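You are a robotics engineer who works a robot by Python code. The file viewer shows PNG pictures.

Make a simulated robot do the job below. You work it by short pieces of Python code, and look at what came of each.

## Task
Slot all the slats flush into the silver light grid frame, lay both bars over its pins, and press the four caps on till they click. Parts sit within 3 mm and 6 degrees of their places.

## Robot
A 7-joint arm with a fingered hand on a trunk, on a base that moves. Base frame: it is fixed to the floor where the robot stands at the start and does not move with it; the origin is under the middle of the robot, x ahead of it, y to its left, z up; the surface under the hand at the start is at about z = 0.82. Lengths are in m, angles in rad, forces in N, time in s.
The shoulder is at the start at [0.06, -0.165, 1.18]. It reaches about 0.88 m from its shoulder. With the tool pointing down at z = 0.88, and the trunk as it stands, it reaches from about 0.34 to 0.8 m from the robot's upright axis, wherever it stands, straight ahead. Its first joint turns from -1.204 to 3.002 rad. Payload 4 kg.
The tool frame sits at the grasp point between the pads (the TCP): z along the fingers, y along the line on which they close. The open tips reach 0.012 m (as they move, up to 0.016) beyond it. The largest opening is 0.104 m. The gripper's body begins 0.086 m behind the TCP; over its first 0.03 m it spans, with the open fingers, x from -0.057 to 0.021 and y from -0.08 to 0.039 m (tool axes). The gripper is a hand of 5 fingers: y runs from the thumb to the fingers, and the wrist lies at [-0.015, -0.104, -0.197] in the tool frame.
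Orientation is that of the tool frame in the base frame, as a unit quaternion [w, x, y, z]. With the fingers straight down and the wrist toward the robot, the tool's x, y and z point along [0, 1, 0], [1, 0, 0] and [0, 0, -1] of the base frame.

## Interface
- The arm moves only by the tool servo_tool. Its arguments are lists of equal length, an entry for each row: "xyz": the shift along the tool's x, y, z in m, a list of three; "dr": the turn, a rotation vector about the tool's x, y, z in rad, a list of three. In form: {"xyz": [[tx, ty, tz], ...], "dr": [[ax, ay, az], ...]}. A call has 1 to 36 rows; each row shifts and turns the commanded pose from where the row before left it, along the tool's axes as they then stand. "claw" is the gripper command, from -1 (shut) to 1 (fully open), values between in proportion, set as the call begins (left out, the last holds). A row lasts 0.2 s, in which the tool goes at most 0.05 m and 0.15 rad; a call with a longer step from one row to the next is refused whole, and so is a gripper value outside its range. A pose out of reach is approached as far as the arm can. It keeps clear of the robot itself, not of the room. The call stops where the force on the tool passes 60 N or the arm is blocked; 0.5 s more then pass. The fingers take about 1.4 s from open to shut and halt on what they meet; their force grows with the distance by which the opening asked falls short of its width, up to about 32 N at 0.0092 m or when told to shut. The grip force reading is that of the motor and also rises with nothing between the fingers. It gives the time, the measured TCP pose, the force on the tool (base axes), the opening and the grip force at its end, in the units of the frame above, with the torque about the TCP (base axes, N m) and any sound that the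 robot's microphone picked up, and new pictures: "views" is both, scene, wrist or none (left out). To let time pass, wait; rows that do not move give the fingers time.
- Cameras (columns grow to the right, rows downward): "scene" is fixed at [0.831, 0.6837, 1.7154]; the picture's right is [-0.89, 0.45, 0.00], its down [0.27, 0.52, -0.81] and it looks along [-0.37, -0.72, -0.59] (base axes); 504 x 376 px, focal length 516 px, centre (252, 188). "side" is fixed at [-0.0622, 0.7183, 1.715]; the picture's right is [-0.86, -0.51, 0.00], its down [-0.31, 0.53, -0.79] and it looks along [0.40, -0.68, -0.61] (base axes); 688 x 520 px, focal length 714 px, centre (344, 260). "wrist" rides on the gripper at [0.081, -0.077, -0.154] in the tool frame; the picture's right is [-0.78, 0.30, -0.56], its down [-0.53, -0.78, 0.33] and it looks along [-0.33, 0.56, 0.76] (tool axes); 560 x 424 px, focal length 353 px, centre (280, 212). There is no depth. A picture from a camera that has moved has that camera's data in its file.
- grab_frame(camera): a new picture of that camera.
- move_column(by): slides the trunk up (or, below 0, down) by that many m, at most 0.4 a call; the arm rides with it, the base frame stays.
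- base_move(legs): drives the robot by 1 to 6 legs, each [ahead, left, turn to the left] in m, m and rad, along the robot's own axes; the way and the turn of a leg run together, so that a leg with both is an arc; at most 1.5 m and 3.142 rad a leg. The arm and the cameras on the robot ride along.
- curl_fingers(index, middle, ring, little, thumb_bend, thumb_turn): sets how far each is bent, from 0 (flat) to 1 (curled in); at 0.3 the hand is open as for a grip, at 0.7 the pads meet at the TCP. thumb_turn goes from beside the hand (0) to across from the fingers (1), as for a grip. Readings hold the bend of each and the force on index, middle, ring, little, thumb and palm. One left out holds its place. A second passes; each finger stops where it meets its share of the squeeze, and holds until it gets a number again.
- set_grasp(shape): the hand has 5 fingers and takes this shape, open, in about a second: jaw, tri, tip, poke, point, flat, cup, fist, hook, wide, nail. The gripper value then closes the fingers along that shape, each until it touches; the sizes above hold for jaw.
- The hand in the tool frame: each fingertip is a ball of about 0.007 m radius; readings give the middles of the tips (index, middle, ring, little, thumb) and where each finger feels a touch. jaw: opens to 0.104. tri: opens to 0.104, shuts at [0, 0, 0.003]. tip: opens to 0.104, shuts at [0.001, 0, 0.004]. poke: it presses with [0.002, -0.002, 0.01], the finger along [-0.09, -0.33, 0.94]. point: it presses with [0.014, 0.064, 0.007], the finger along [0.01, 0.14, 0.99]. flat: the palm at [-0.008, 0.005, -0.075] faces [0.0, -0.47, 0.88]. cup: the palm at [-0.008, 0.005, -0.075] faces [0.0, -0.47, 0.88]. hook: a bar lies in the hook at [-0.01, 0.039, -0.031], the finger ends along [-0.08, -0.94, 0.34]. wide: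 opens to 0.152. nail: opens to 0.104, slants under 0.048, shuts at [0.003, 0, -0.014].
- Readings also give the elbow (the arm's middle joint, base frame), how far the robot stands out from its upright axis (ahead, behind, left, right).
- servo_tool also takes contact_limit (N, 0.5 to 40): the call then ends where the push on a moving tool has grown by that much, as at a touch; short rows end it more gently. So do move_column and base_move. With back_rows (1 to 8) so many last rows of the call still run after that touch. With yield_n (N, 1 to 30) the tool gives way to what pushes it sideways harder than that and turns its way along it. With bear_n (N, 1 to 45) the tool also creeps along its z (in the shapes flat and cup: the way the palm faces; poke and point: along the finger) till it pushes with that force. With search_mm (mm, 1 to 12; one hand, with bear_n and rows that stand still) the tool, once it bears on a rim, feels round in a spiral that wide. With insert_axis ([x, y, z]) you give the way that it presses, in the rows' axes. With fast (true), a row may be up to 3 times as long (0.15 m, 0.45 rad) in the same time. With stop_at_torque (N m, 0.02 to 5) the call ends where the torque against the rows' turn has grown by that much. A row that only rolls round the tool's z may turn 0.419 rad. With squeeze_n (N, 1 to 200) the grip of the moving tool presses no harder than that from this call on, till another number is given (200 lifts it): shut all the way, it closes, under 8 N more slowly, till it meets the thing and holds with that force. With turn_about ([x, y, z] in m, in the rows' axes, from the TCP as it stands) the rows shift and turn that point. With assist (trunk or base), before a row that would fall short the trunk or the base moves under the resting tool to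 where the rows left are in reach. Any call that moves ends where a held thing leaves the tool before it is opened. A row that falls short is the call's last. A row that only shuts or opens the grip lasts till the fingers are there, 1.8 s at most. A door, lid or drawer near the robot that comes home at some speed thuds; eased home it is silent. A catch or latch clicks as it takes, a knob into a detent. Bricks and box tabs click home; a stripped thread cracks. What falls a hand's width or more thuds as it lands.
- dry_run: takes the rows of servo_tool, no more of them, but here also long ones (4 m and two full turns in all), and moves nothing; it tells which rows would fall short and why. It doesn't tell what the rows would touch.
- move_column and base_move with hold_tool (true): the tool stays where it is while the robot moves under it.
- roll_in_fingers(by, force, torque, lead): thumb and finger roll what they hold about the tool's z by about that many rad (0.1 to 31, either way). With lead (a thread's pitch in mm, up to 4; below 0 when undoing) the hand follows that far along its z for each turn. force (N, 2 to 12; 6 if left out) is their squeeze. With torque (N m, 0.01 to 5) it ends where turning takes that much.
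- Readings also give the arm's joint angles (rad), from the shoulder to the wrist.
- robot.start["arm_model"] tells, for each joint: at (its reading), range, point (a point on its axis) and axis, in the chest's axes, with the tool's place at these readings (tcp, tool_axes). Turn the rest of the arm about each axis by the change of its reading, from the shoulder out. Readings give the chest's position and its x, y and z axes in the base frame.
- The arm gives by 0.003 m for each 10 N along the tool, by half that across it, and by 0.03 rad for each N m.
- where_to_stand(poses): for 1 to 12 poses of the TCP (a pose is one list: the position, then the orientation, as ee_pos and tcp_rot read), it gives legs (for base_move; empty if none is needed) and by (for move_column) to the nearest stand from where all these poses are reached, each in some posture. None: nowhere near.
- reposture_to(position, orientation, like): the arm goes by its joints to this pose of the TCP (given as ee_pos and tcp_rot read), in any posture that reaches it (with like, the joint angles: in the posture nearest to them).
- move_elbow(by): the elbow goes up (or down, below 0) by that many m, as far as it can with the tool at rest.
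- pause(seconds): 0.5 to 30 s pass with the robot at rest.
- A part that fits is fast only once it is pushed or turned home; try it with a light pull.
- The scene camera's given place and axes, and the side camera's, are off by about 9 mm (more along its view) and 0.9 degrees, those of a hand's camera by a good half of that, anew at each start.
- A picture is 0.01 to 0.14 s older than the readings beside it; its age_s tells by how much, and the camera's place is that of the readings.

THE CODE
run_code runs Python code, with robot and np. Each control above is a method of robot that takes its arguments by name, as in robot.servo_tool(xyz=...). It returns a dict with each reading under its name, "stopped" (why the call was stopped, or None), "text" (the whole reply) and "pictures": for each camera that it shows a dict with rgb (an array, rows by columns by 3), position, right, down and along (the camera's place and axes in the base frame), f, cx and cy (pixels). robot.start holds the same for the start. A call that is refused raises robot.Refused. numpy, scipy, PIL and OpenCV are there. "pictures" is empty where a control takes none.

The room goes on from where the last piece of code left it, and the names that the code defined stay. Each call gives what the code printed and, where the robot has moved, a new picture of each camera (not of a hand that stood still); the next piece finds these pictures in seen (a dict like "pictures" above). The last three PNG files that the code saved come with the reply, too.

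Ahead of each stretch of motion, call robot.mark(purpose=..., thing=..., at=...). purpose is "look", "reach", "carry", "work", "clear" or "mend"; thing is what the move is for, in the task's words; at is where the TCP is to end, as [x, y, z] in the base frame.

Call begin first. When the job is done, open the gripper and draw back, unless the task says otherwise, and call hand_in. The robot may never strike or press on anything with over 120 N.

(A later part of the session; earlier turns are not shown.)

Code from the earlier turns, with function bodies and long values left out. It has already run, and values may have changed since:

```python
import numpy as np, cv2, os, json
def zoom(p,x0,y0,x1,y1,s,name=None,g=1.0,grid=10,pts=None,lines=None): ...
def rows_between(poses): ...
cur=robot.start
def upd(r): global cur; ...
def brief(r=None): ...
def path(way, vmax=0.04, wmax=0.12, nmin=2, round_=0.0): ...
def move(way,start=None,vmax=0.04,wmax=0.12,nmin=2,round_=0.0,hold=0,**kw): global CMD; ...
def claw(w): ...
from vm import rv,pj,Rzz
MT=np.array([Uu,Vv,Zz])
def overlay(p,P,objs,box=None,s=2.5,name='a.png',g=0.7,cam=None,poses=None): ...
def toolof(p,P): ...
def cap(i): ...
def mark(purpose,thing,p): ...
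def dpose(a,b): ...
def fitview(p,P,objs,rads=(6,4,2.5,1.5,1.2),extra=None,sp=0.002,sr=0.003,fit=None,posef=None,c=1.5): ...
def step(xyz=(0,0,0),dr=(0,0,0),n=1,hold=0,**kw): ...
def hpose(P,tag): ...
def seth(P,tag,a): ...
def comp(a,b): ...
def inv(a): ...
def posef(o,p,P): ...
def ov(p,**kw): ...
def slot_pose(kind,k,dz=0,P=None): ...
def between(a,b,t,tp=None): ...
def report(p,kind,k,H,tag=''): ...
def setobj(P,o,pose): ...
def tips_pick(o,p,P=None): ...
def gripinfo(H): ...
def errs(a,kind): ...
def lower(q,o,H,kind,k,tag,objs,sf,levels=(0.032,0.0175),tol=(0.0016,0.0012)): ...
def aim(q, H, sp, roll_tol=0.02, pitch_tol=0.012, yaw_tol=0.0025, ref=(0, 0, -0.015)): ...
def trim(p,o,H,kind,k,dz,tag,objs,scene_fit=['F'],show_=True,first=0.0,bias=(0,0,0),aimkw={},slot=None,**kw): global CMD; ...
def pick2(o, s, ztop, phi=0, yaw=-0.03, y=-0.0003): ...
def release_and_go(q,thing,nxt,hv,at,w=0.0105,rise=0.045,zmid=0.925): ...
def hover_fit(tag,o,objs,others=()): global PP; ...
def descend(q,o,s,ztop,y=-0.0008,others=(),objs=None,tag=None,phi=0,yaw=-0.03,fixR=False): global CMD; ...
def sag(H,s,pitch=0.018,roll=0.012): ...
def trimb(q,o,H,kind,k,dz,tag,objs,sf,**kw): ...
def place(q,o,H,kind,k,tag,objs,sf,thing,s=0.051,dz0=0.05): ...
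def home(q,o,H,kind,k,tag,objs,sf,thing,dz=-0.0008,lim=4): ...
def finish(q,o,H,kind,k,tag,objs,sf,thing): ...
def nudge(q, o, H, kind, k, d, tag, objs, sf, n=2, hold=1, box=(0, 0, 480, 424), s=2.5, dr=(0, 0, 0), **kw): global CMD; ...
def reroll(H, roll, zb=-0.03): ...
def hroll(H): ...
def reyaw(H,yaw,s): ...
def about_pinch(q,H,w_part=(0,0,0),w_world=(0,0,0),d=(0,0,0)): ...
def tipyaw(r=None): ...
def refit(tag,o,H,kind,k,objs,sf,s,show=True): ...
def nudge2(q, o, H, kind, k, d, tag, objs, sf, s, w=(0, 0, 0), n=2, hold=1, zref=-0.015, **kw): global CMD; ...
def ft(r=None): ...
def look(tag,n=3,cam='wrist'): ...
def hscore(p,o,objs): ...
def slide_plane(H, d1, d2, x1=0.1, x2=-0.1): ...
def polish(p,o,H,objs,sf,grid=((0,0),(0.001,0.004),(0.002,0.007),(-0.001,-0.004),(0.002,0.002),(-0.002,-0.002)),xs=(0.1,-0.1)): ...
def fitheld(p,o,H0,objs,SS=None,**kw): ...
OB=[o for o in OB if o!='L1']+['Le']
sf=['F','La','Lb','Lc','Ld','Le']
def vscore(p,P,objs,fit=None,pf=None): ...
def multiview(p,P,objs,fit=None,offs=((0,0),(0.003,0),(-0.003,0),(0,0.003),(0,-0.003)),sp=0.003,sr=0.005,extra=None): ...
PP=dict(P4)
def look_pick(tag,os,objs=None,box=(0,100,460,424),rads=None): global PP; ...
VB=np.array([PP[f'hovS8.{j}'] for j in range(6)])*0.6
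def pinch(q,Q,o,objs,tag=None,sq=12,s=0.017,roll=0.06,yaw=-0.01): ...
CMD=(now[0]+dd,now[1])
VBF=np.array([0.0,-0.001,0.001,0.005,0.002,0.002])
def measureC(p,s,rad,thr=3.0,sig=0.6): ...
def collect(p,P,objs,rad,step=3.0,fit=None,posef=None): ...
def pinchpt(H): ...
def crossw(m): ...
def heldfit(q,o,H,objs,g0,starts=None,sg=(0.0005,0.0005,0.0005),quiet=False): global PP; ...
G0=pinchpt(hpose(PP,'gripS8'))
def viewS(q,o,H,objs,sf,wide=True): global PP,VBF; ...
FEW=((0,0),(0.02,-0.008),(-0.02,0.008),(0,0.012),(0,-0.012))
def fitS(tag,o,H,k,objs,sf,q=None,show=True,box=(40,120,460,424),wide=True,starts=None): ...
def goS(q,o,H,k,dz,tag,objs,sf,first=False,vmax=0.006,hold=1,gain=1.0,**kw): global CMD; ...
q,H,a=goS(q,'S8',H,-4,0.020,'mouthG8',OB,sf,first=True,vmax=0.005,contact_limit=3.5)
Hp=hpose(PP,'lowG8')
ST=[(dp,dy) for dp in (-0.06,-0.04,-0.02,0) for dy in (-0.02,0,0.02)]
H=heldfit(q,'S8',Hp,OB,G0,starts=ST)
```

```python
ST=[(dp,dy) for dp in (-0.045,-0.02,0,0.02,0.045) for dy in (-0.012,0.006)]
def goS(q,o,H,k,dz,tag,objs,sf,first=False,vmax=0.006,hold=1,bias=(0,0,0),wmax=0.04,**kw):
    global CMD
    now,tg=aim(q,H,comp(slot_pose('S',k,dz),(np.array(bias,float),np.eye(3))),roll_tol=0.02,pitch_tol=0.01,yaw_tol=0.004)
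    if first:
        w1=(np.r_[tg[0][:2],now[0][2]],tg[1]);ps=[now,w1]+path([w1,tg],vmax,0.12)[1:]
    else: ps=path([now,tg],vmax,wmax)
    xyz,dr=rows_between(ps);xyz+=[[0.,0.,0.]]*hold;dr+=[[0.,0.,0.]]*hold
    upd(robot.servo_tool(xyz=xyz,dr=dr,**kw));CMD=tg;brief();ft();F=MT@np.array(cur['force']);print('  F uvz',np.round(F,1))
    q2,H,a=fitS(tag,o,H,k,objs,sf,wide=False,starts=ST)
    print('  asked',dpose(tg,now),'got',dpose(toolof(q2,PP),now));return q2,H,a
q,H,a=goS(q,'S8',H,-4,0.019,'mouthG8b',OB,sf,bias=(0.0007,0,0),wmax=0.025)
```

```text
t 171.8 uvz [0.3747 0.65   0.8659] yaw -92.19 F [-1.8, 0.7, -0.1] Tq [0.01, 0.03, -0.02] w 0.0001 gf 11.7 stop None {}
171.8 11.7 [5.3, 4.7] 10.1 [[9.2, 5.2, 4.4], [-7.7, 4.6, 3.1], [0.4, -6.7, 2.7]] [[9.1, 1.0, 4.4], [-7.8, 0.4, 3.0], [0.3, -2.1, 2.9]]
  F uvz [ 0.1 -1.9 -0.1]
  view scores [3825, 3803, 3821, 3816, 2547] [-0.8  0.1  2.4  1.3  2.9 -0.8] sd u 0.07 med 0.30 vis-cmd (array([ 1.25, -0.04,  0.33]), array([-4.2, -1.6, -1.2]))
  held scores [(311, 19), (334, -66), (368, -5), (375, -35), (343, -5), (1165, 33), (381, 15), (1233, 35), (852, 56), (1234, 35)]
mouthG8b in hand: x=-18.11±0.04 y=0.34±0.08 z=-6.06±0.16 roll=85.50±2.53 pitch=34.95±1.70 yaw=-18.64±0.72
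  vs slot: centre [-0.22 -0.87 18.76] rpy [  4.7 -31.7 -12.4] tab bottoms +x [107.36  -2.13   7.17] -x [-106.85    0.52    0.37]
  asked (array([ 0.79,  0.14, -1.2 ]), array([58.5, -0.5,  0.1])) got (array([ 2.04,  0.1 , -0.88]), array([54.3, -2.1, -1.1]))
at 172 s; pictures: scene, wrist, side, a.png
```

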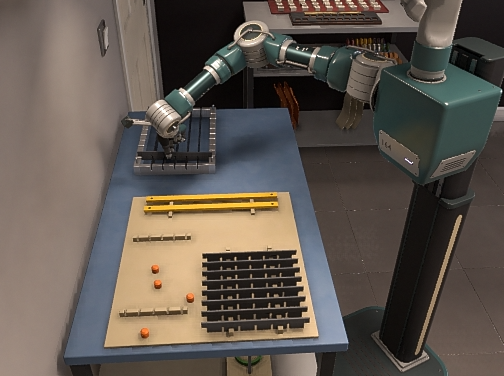

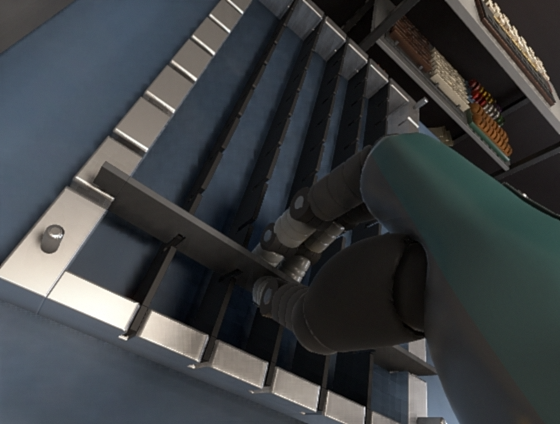

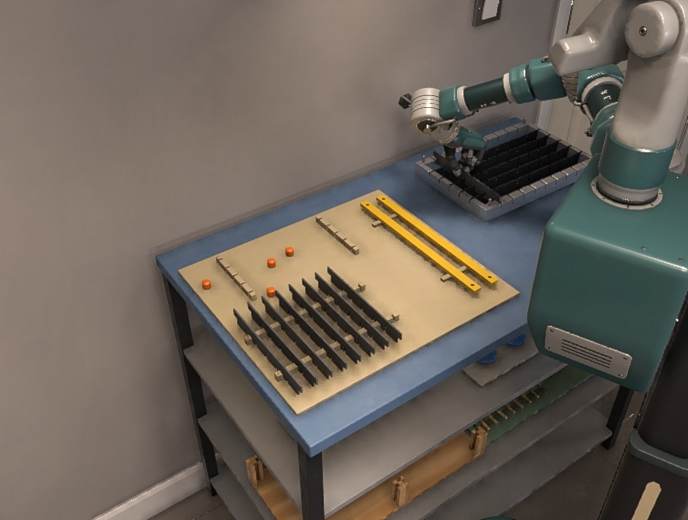

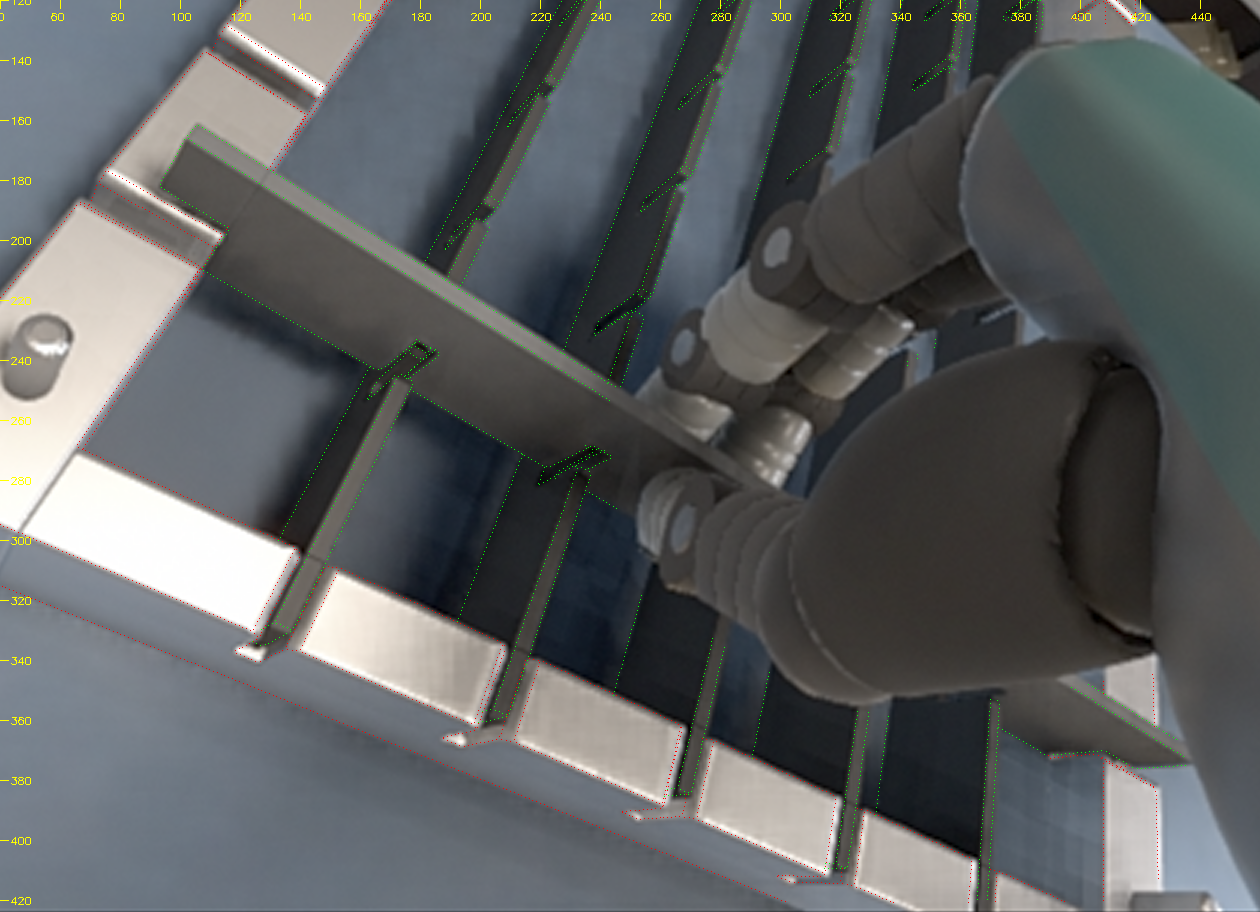

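```python
q,H,a=goS(q,'S8',H,-4,0.017,'mouthG8c',OB,sf,bias=(-0.0002,-0.0002,0),wmax=0.025)
```

```text
t 172.7 uvz [0.3738 0.6504 0.8644] yaw -91.43 F [-0.7, 1.2, 0.0] Tq [-0.01, 0.04, 0.01] w 0.0001 gf 11.7 stop None {}
172.7 11.7 [5.7, 4.6] 10.2 [[9.2, 5.2, 4.4], [-7.7, 4.6, 3.1], [0.4, -6.7, 2.7]] [[8.0, 0.7, 4.3], [-8.0, 0.6, 3.2], [-0.2, -2.6, 2.3]]
  F uvz [-0.8 -1.1  0. ]
  view scores [4238, 4245, 4250, 4233, 4250] [-1.  -1.7  2.3  1.3  0.4  0.1] sd u 0.07 med 0.29 vis-cmd (array([-0.77,  0.52,  0.61]), array([ 4.3, -7. ,  1.6]))
  held scores [(321, 3), (943, 34), (386, 43), (1203, 45), (770, 63), (1203, 45), (843, 87), (1203, 45), (842, 86), (1203, 45)]
mouthG8c in hand: x=-18.21±0.04 y=0.13±0.09 z=-5.73±0.17 roll=70.66±2.59 pitch=45.47±1.71 yaw=-9.82±0.75
  vs slot: centre [ 0.18  0.7  17.2 ] rpy [-17.4 -15.6  -6.3] tab bottoms +x [107.57  -0.24   3.87] -x [-106.74    1.1     0.53]
  asked (array([-0.82, -0.17, -2.33]), array([-31.7,   0.4,  12.3])) got (array([-1.59,  0.36, -1.72]), array([-27.5,  -6.6,  13.8]))
at 173 s; pictures: scene, wrist, side, a.png
```

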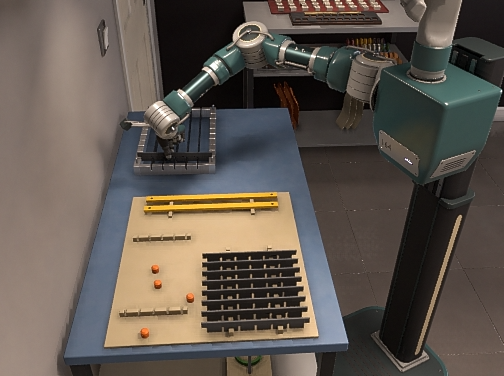

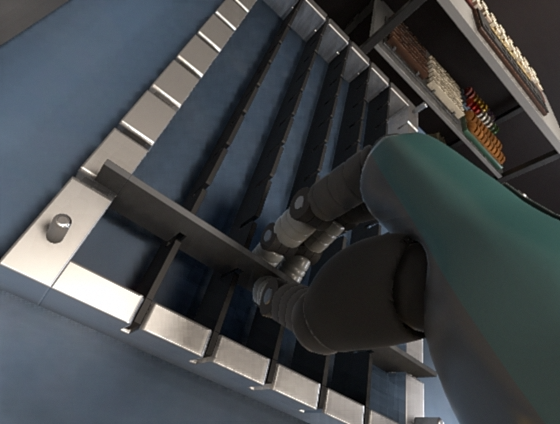

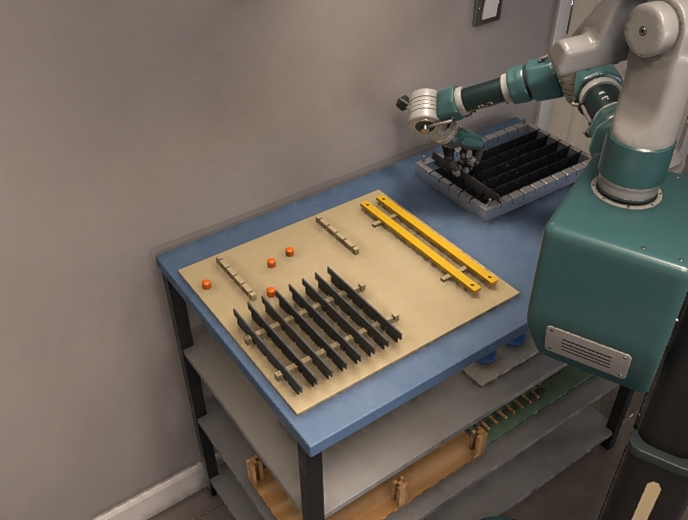

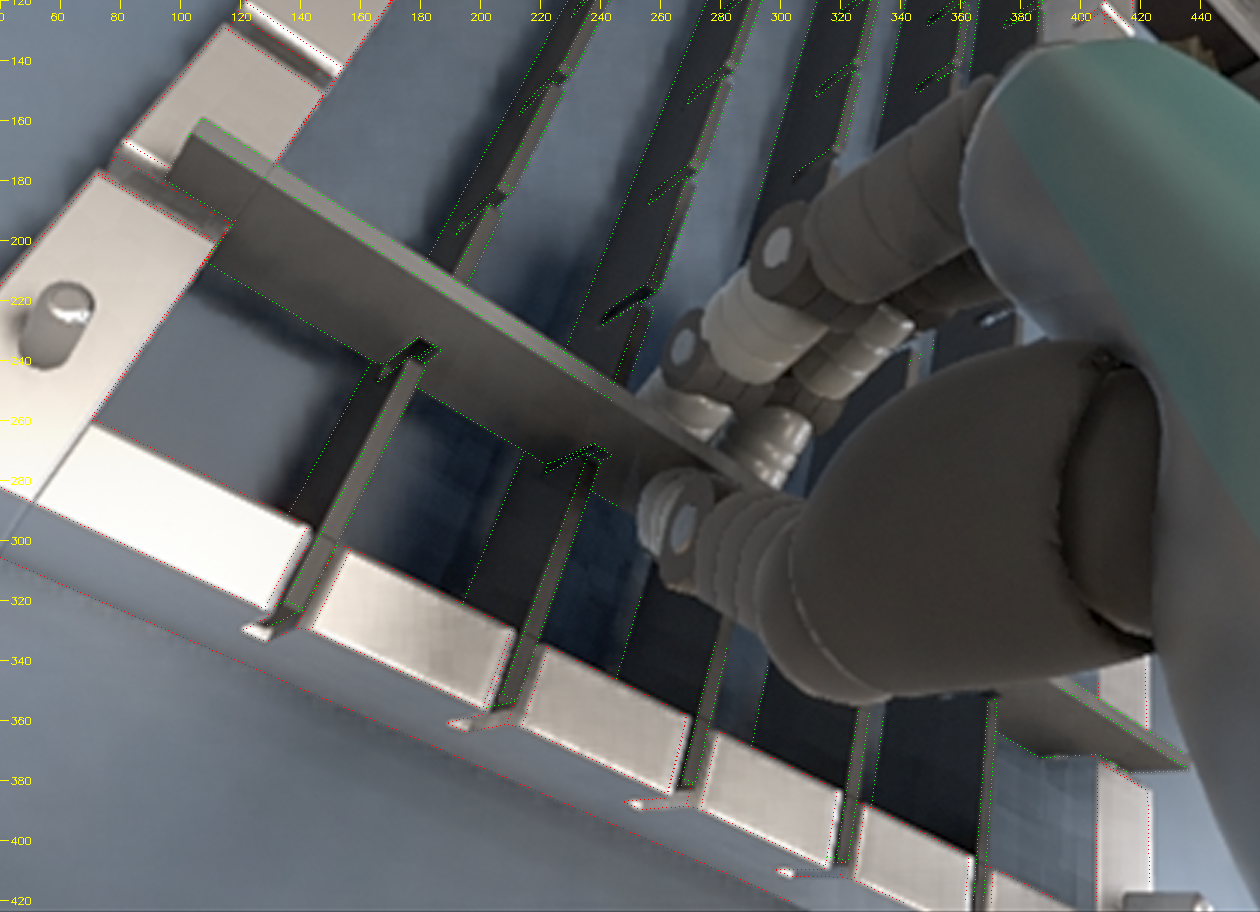

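```python
def downS(q,o,H,k,d,tag,objs,sf,n=3,hold=1,w=(0,0,0),**kw):
    global CMD
    now=toolof(q,PP);sp=slot_pose('S',k);part=comp(now,H);g=part[0]+part[1]@[0,0,-0.015];R=rv(sp[1]@np.array(w,float))
    tg=(g+sp[1]@np.array(d,float)+R@(now[0]-g),R@now[1])
    ps=[between(now,tg,i/n,i/n) for i in range(n+1)];xyz,dr=rows_between(ps);xyz+=[[0.,0.,0.]]*hold;dr+=[[0.,0.,0.]]*hold
    upd(robot.servo_tool(xyz=xyz,dr=dr,**kw));CMD=tg;brief();ft();print('  F uvz',np.round(MT@np.array(cur['force']),1))
    q2,H,a=fitS(tag,o,H,k,objs,sf,wide=False,starts=ST)
    print('  asked',dpose(tg,now),'got',dpose(toolof(q2,PP),now));return q2,H,a
mark('work','first short slat',comp(slot_pose('S',-4,0.010),inv(H))[0])
q,H,a=downS(q,'S8',H,-4,[-0.0002,-0.0004,-0.0075],'homeG8',OB,sf,n=3,contact_limit=5)
```

```text
t 173.7 uvz [0.3743 0.6492 0.857 ] yaw -91.43 F [-0.7, 0.6, 1.2] Tq [0.03, 0.01, -0.03] w 0.0001 gf 12.0 stop None {}
173.7 12.0 [5.6, 4.5] 10.2 [[9.2, 5.2, 4.4], [-7.7, 4.6, 3.1], [0.4, -6.7, 2.7]] [[8.7, 1.4, 4.1], [-8.3, 0.7, 3.3], [0.3, -1.4, 2.8]]
  F uvz [-0.3 -0.9  1.2]
  view scores [4403, 4367, 4336, 4225, 2424] [-0.1  1.   2.8 -3.9  3.5 -1.1] sd u 0.07 med 0.24 vis-cmd (array([-0.22, -0.38,  0.7 ]), array([-3.8,  7.4, -3.6]))
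  held scores [(344, 9), (317, 16), (357, 39), (862, 85), (868, 84), (1067, 95), (894, 89), (1067, 95), (1067, 95), (1067, 95)]
homeG8 in hand: x=-18.57±0.04 y=0.31±0.11 z=-5.06±0.21 roll=87.91±2.75 pitch=94.74±1.87 yaw=-19.55±0.90
  vs slot: centre [-0.76  0.3   9.83] rpy [  7.4 -60.    3.7] tab bottoms +x [107.11   0.81   1.28] -x [-1.0684e+02  1.0000e-02 -1.1570e+01]
  asked (array([ 0.41, -0.2 , -7.5 ]), array([0., 0., 0.])) got (array([ 0.19, -0.58, -6.8 ]), array([-3.8,  7.4, -3.6]))
at 174 s; pictures: scene, wrist, side, a.png
```

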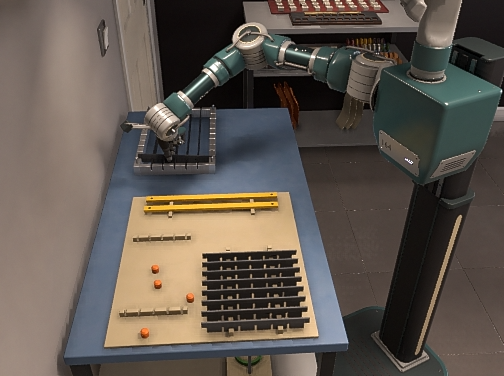

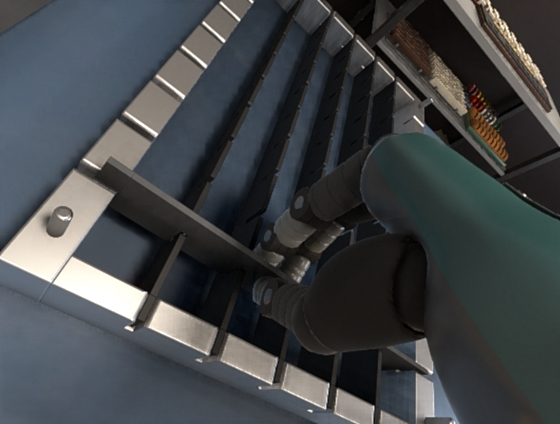

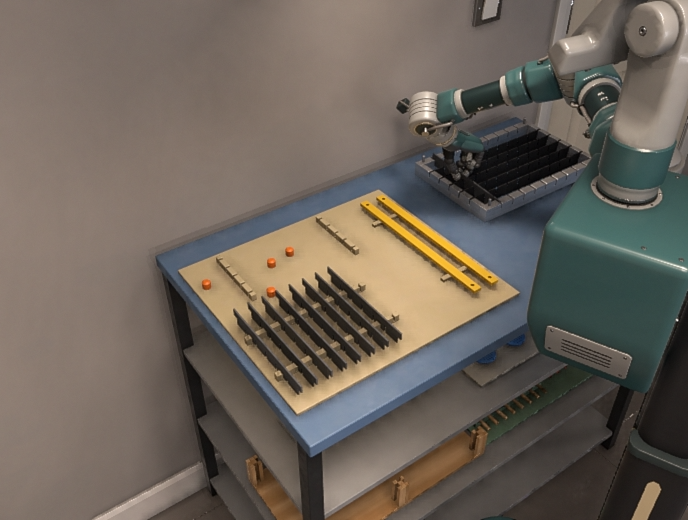

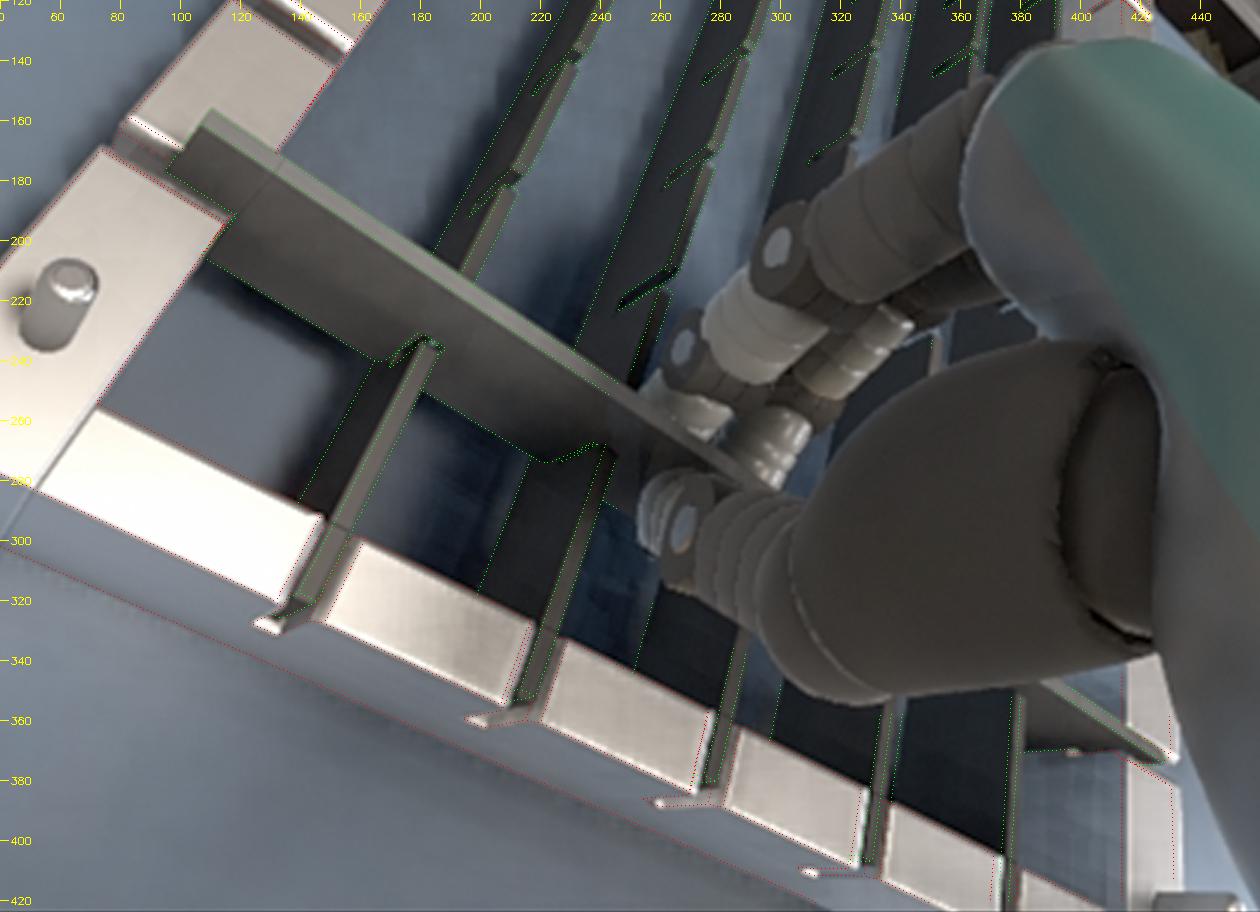

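```python
q,H,a=downS(q,'S8',H,-4,[-0.0007,-0.0004,0.0005],'homeG8b',OB,sf,n=2,w=(0,0.02,0))
```

```text
t 174.4 uvz [0.3742 0.6488 0.8572] yaw -91.48 F [-0.4, -0.4, -0.2] Tq [0.0, 0.0, -0.02] w 0.0001 gf 12.1 stop None {}
174.4 12.1 [5.5, 4.4] 10.2 [[9.2, 5.2, 4.4], [-7.7, 4.6, 3.1], [0.4, -6.7, 2.7]] [[9.0, 0.5, 4.3], [-8.0, 1.5, 3.0], [0.0, -1.9, 3.4]]
  F uvz [ 0.5 -0.2 -0.2]
  view scores [4028, 4124, 4035, 4180, 2133] [-0.1 -0.6  1.4  3.1  1.5  1.1] sd u 0.07 med 0.24 vis-cmd (array([ 0.22, -0.01, -1.95]), array([ 1.5, -1.3,  0.1]))
  held scores [(829, 62), (1066, 78), (934, 112), (1067, 78), (929, 111), (1067, 78), (926, 111), (607, 102), (527, 135), (478, 128)]
homeG8b in hand: x=-18.30±0.05 y=0.21±0.11 z=-5.38±0.20 roll=83.99±2.75 pitch=77.72±1.91 yaw=-19.33±0.91
  vs slot: centre [-0.9  -0.19  8.66] rpy [  2.3 -24.6   2.2] tab bottoms +x [ 1.0661e+02  8.0000e-02 -3.7000e+00] -x [-107.67   -0.39   -8.97]
  asked (array([ 0.4 , -0.52,  0.15]), array([-20. ,   0.2,  -0. ])) got (array([ 0.62, -0.53, -1.8 ]), array([-18.5,  -1.1,   0. ]))
at 174 s; pictures: scene, wrist, side, a.png
```

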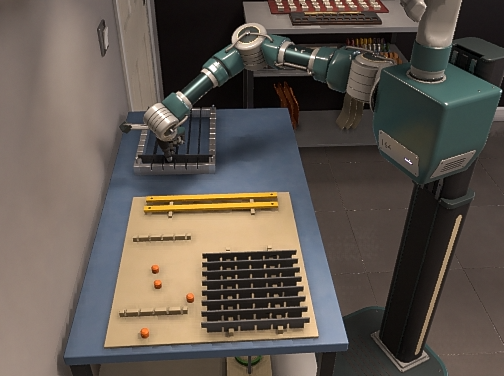

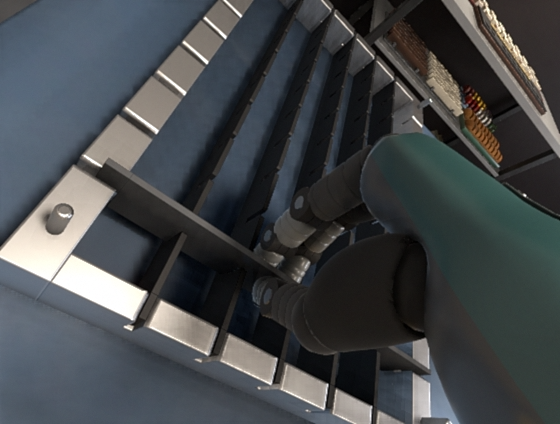

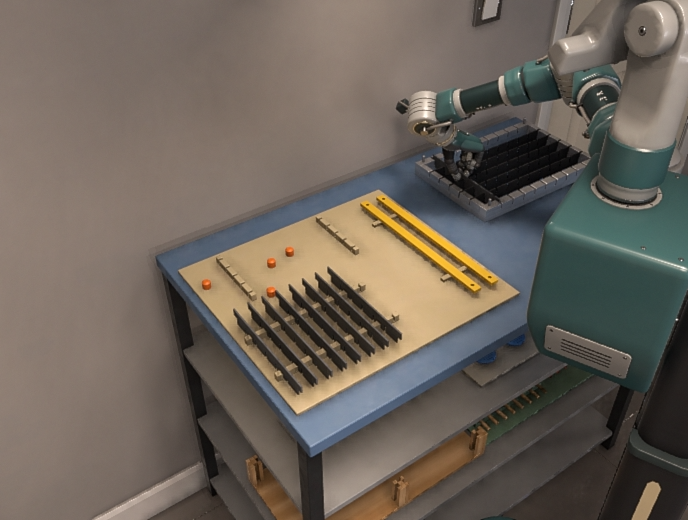

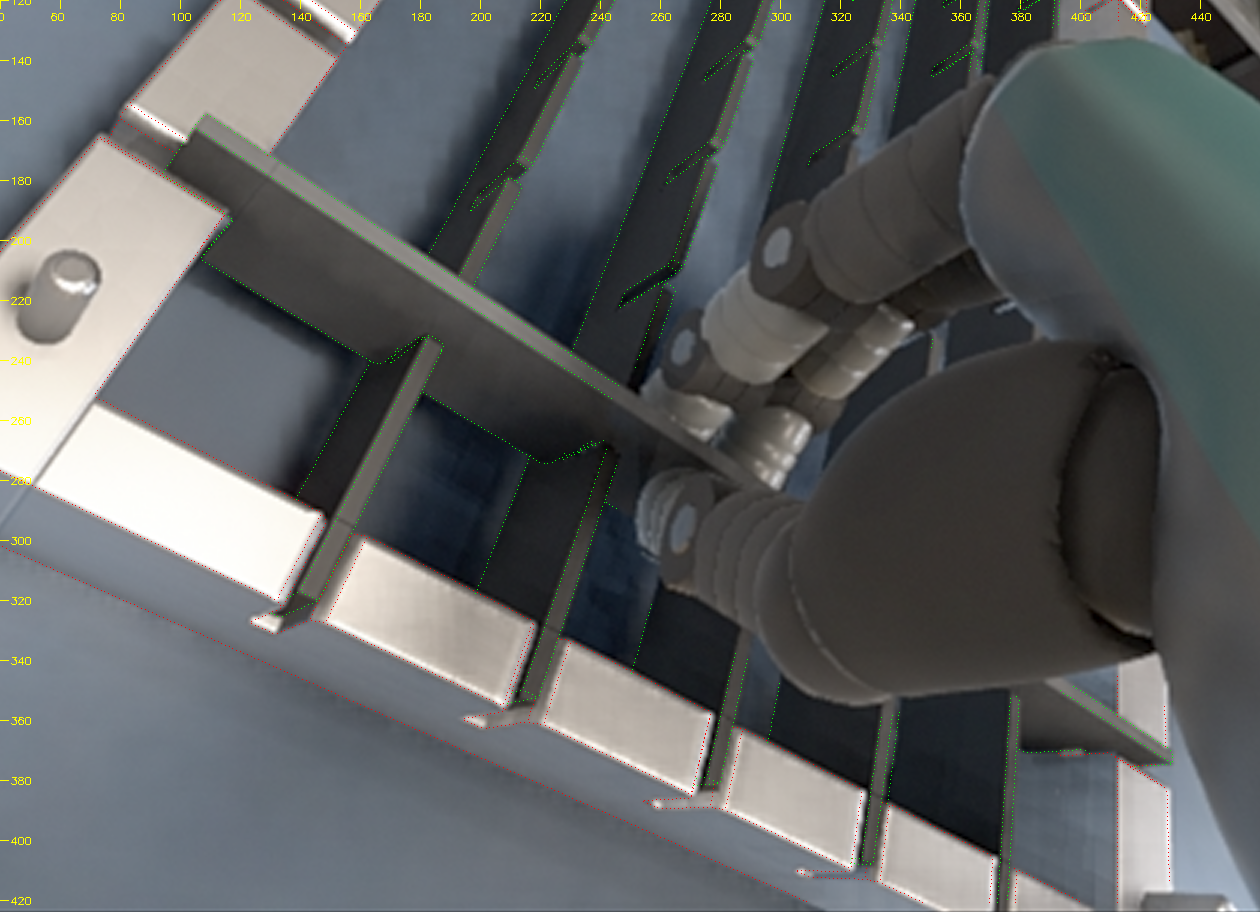

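```python
q,H,a=downS(q,'S8',H,-4,[0.0,0.0,-0.0088],'homeG8c',OB,sf,n=3,contact_limit=3)
```

```text
t 175.4 uvz [0.3732 0.6489 0.849 ] yaw -91.37 F [0.8, -1.1, 0.4] Tq [0.04, 0.01, 0.02] w 0.0001 gf 12.1 stop None {}
175.4 12.1 [6.3, 4.8] 10.0 [[9.2, 5.2, 4.4], [-7.7, 4.6, 3.1], [0.4, -6.7, 2.7]] [[8.8, 2.2, 2.5], [-7.9, 1.2, 3.1], [1.2, -1.9, 3.3]]
  F uvz [0.7 1.2 0.4]
  view scores [3692, 3634, 3950, 3986, 1924] [-1.2  0.8  2.5  4.3 -0.2  0.1] sd u 0.07 med 0.28 vis-cmd (array([-0.81, -0.2 ,  0.64]), array([ 1.1, -2.3,  1.7]))
  held scores [(541, 32), (794, 45), (654, 88), (795, 45), (692, 86), (387, 91), (691, 86), (335, 94), (374, 91), (218, 96)]
homeG8c in hand: x=-17.78±0.11 y=0.42±0.19 z=-6.00±0.36 roll=88.66±3.52 pitch=44.64±3.27 yaw=-21.17±1.64
  vs slot: centre [-0.57  0.43  1.09] rpy [4.8 7.4 3. ] tab bottoms +x [106.49   0.83 -14.7 ] -x [-107.84    0.18  -13.11]
  asked (array([ 0.02,  0.01, -8.8 ]), array([0., 0., 0.])) got (array([-0.8 , -0.19, -8.16]), array([ 1.1, -2.3,  1.7]))
at 175 s; pictures: scene, wrist, side, a.png
```

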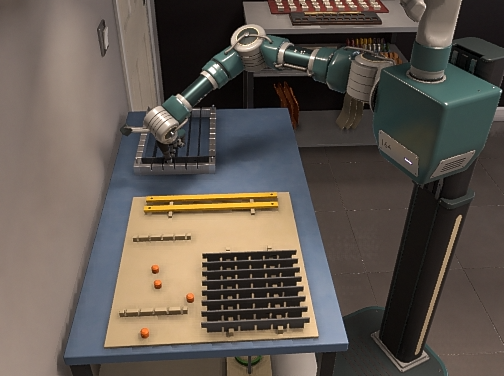

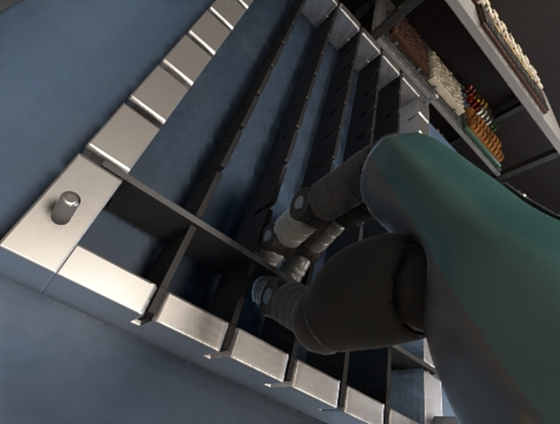

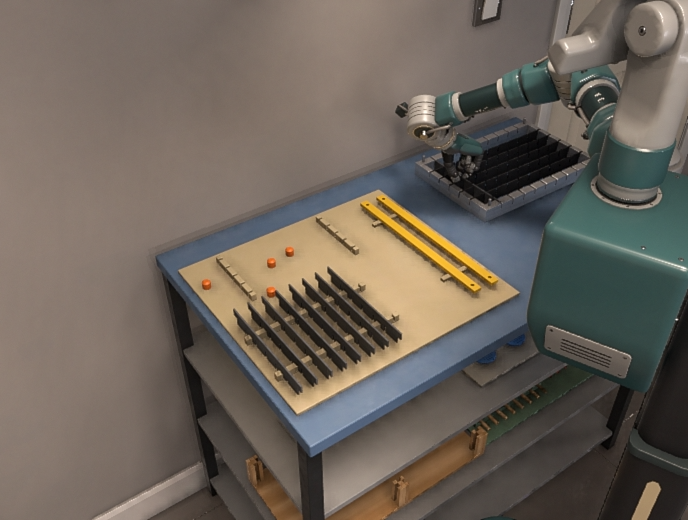

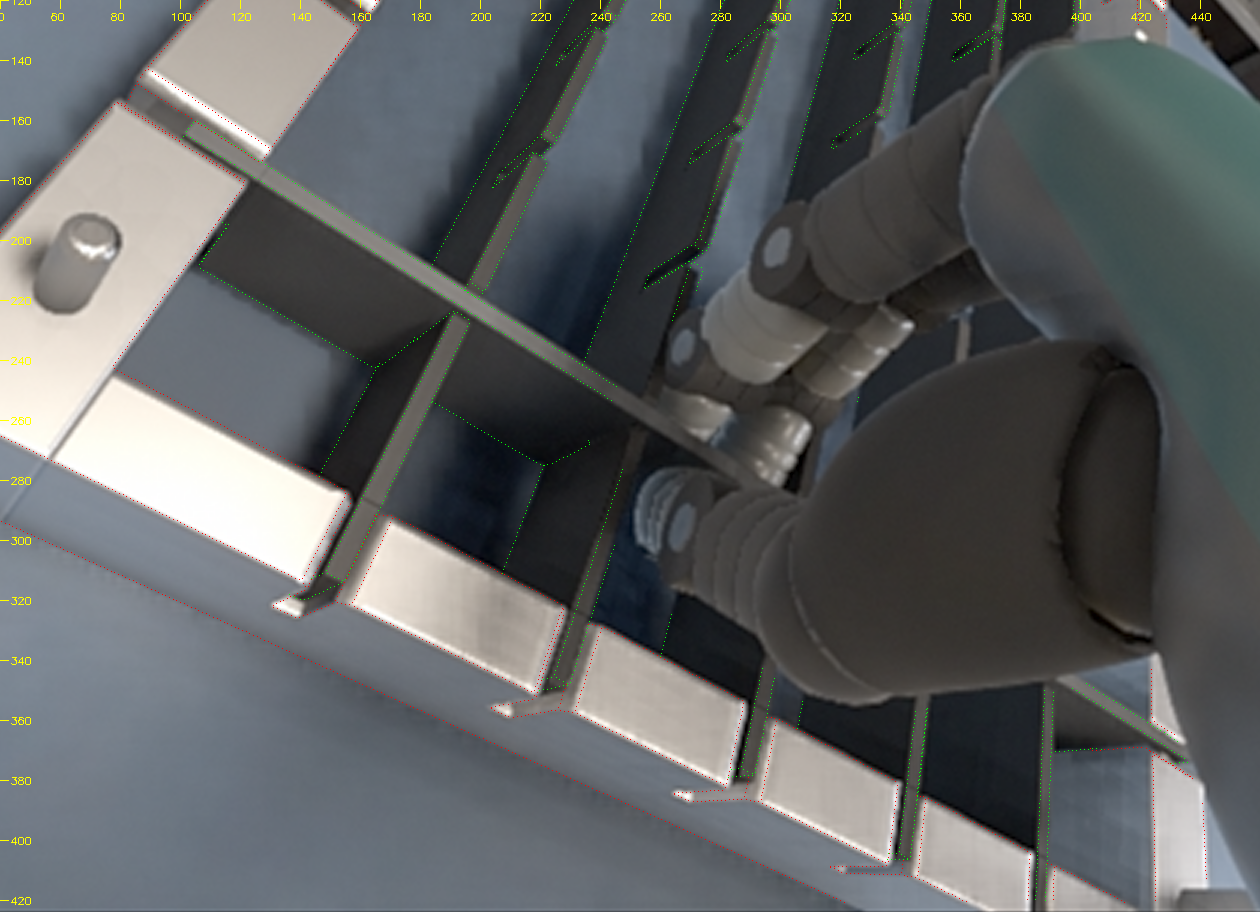

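```python
def hoverS(tag,o,objs):
    global PP,VB
    q=look(tag);PP=multiview(q,PP,objs,sp=0.003,sr=0.004);v=np.array([PP[f'{tag}.{j}'] for j in range(6)]);VB=0.5*VB+0.5*v
    ex={o+'.u':(PP[o+'.u'],0.0007),o+'.v':(PP[o+'.v'],0.001),o+'.a':(PP[o+'.a'],0.005),o+'.r':(0,0.05)}
    Q,sd,ms,r_=fitview(q,PP,objs,rads=(1.5,1.2),extra=ex,sp=0.003,sr=0.004)
    print(' ',o,'moved du %.2f dv %.2f dyaw %.1f roll %.1f'%tuple(1000*x for x in(Q[o+'.u']-PP[o+'.u'],Q[o+'.v']-PP[o+'.v'],Q[o+'.a']-PP[o+'.a'],Q[o+'.r'])),'n',[len(m['E']) for m in ms if m['o']==o])
    PP=Q;PP[o+'.r']=0;print('view',np.round(v*1000,1),'vis-cmd',dpose(toolof(q,PP),CMD),'med',np.round(np.median(np.abs(r_)),2));print(tips_pick(o,q))
    overlay(q,PP,objs,box=(0,120,460,424),s=2.8,name='a.png');return q
def leaveS(q,o,k,thing,nxt,no,w=0.0108):
    global OB,sf,CMD
    name='Sf%d'%(k+4);setobj(PP,name,slot_pose('S',k));OB=[x for x in OB if x!=o]+[name]
    now=toolof(q,PP);up=(now[0]+[0,0,0.04],now[1])
    mark('clear',thing,up[0]);step(claw=claw(w));ft()
    r=move([(now[0]+[0,0,0.018],now[1]),up],start=now,vmax=0.02)
    qq=look('left'+name);V2=dict(PP)
    if r['stopped'] or no is None: return r,qq
    hv=pick2(no,0.017,0.021,yaw=-0.01);mark('reach',nxt,pick2(no,0.017,-0.0058,yaw=-0.01)[0])
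    m1=between(up,hv,0.12,0.12);m1=(np.r_[m1[0][:2],0.912],m1[1]);m2=between(up,hv,0.95,0.93);m2=(np.r_[m2[0][:2],0.900],m2[1])
    r=move([m1,m2,hv],round_=1.5,hold=1);print(r['joint angles'],r['grip_width']);return r,qq
r,qq=leaveS(q,'S8',-4,'first short slat','second short slat','S7')
q=hoverS('hovS7','S7',OB)
P2=multiview(qq,PP,OB,fit=sf,offs=((0,0),(0.002,0.002),(-0.002,0.002),(0,0.004)));overlay(qq,P2,OB,box=(60,140,460,424),s=3,name='b.png')
```

```text
t 176.6 uvz [0.3728 0.6488 0.8473] yaw -91.37 F [0.6, 0.2, 0.1] Tq [0.0, -0.03, -0.02] w 0.0104 gf 0.2 stop None {}
176.6 0.2 [0.3, 0.3] 0.0 [[8.9, 12.8, 3.9], [-8.3, 10.6, 4.1], [1.5, -11.4, 1.6]] 
t 178.1 uvz [0.3747 0.6486 0.8879] yaw -91.38 F [0.3, -0.8, 0.7] Tq [-0.01, -0.01, 0.01] w 0.0115 gf 0.1 stop None {}
t 181.5 uvz [-0.0517  0.4433  0.8773] yaw -90.17 F [-0.1, 0.0, -0.7] Tq [0.02, 0.01, 0.0] w 0.0099 gf 0.1 stop None {}
[1.674, 0.284, -2.026, 1.658, -1.395, 1.777, 0.162] 0.0099
  view scores [3857, 3069, 2246, 3857, 3857]
  S7 moved du -0.06 dv -0.07 dyaw 0.1 roll 0.1 n [151]
view [ 0.6 -2.6 -1.9  0.7 -6.   0.8] vis-cmd (array([ 5.43, -3.52, -4.77]), array([-4.8, -9.4, -2.4])) med 0.18
[[22.2 18.7 12.4]
 [ 5.5 17.3 12.6]
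 [13.7 -6.5 13.4]]
  view scores [2489, 1362, 2414, 2318]
at 182 s; pictures: scene, wrist, side, a.png, b.png
```

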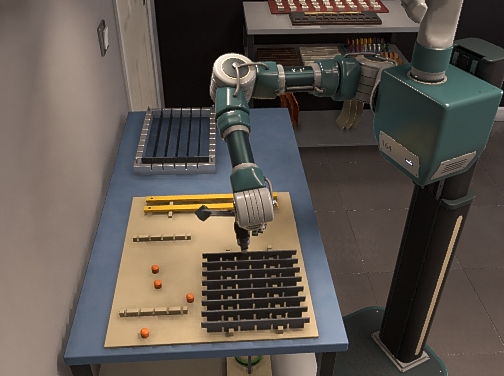

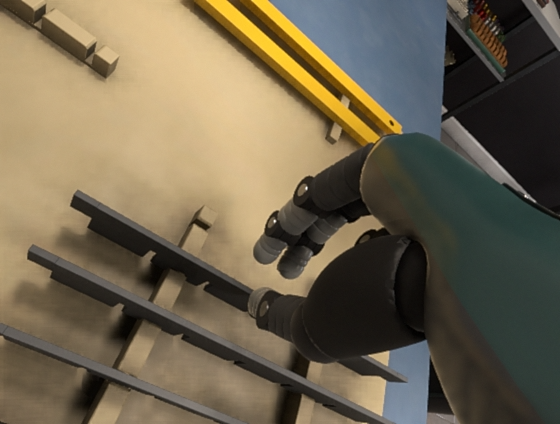

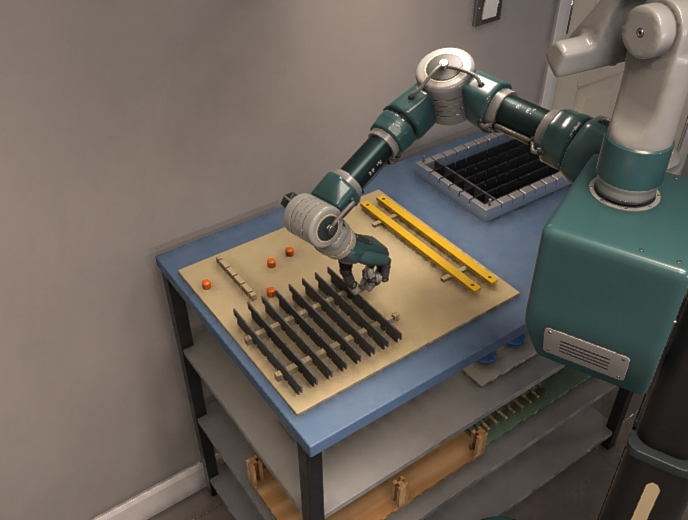

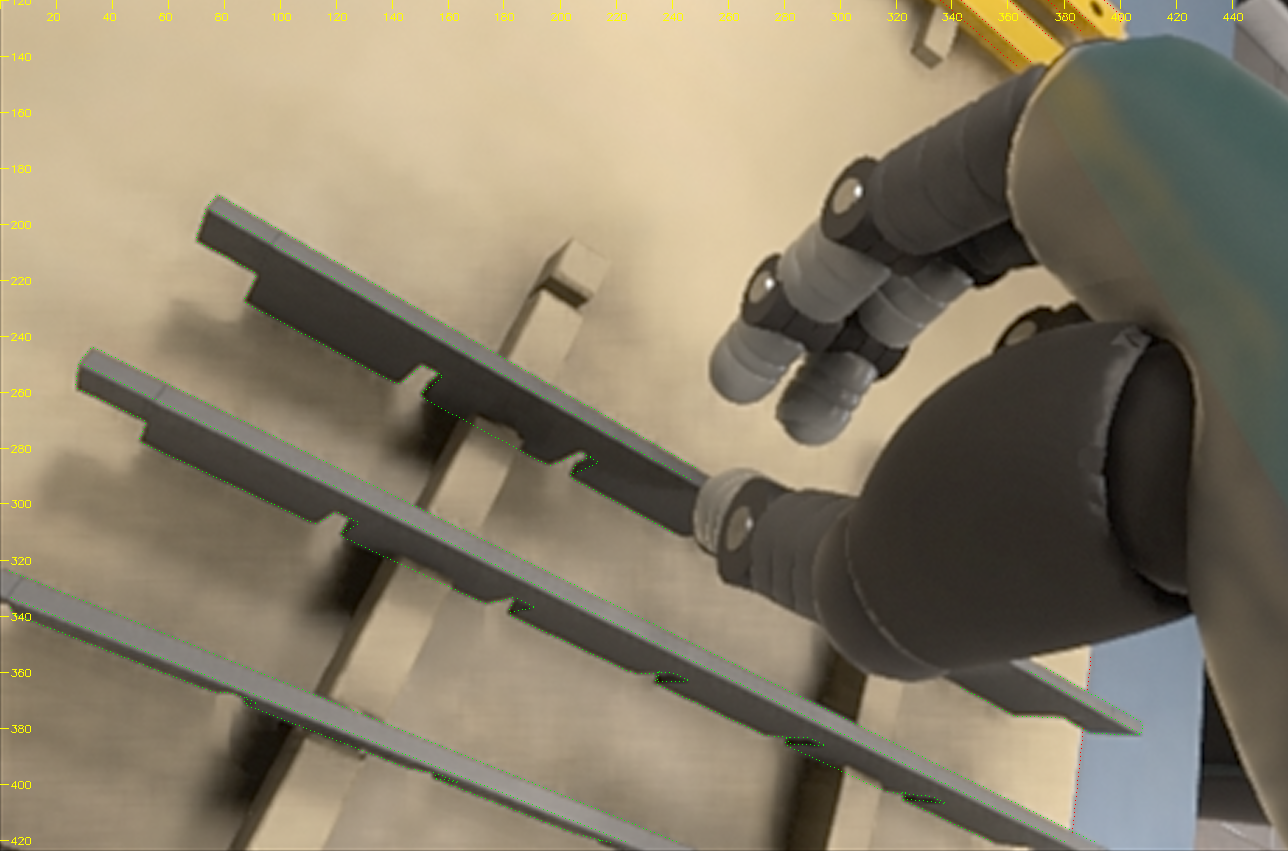

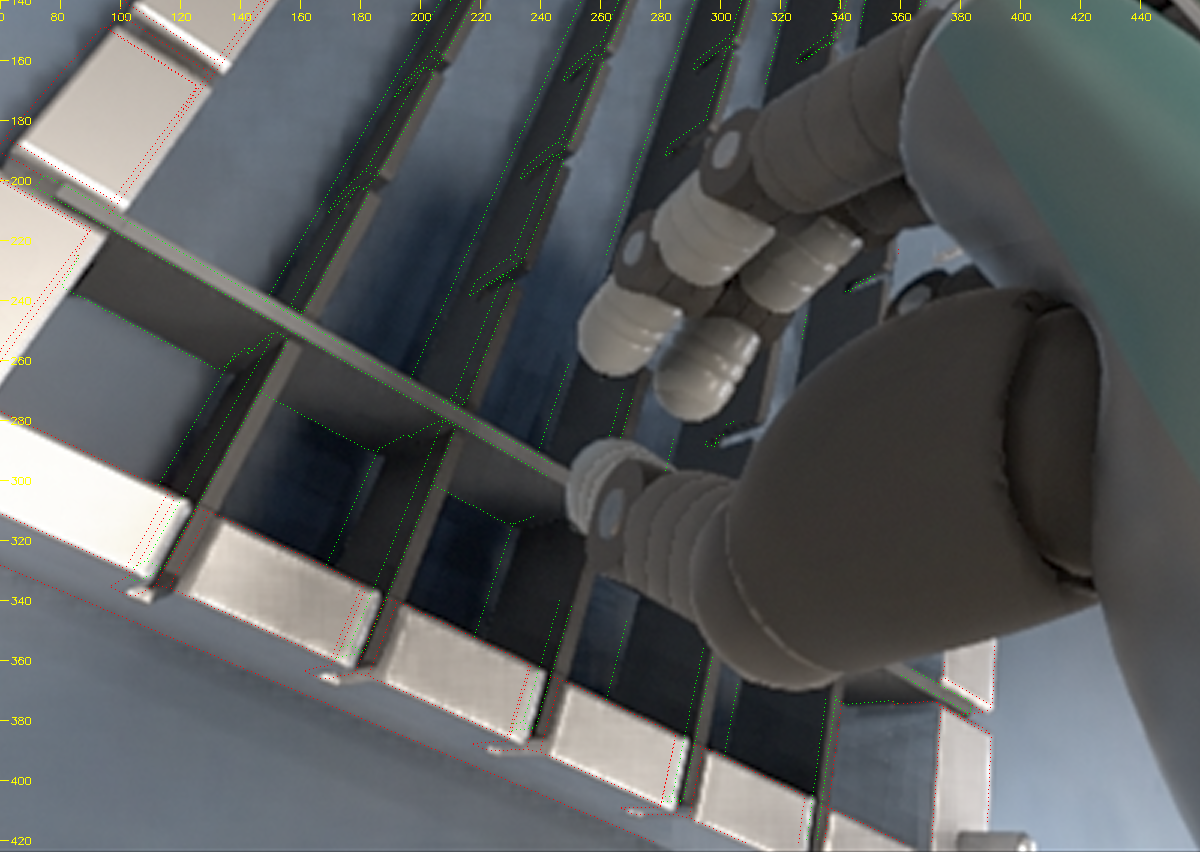

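```python
def descendS(q,o,s=0.017,ztop=-0.0056,y=-0.0008,others=(),comp_=(0,0,0),yaw=-0.01):
    global CMD
    now=toolof(q,PP);tg=pick2(o,s,ztop,0,yaw,y);tg=(tg[0]+(tg[1]-now[1])@[0,0,0.003]+np.array(comp_),now[1])
    w1=(np.r_[tg[0][:2],now[0][2]-0.0015],tg[1])
    ps=[now,w1]+path([w1,tg],0.006,0.12)[1:];xyz,dr=rows_between(ps)
    upd(robot.servo_tool(xyz=xyz,dr=dr,contact_limit=3));CMD=tg;brief()
    q2,Q=look_pick('in'+o,[o]+list(others),objs=OB);print('  asked',dpose(tg,now),'got',dpose(toolof(q2,PP),now));return q2,Q
q,Q=descendS(q,'S7',others=['S6'],comp_=(0,-0.0018,0))
```

```text
t 183.3 uvz [-0.059   0.4471  0.8543] yaw -90.17 F [0.6, 0.4, 0.3] Tq [0.01, -0.03, -0.02] w 0.0099 gf 0.1 stop None {}
  view scores [3098, 958, 1763, 3098, 3103]
vis-cmd (array([-1.58,  1.22,  0.85]), array([1.2, 4.2, 1.4])) view [2.0, -3.8, -1.1, 2.6, -3.2, 1.1] med 0.16
  S7 moved du 0.21 dv -0.05 dyaw 0.0 roll 5.1
  S6 moved du 0.04 dv -0.11 dyaw 0.5 roll 4.2
[[ 25.2  11.9  -8.7]
 [  8.5  10.5  -8.5]
 [ 16.7 -13.3  -7.6]]
  asked (array([ -5.02,   1.67, -21.83]), array([0., 0., 0.])) got (array([ -6.6 ,   2.89, -20.97]), array([1.2, 4.2, 1.4]))
at 183 s; pictures: scene, wrist, side, a.png
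```

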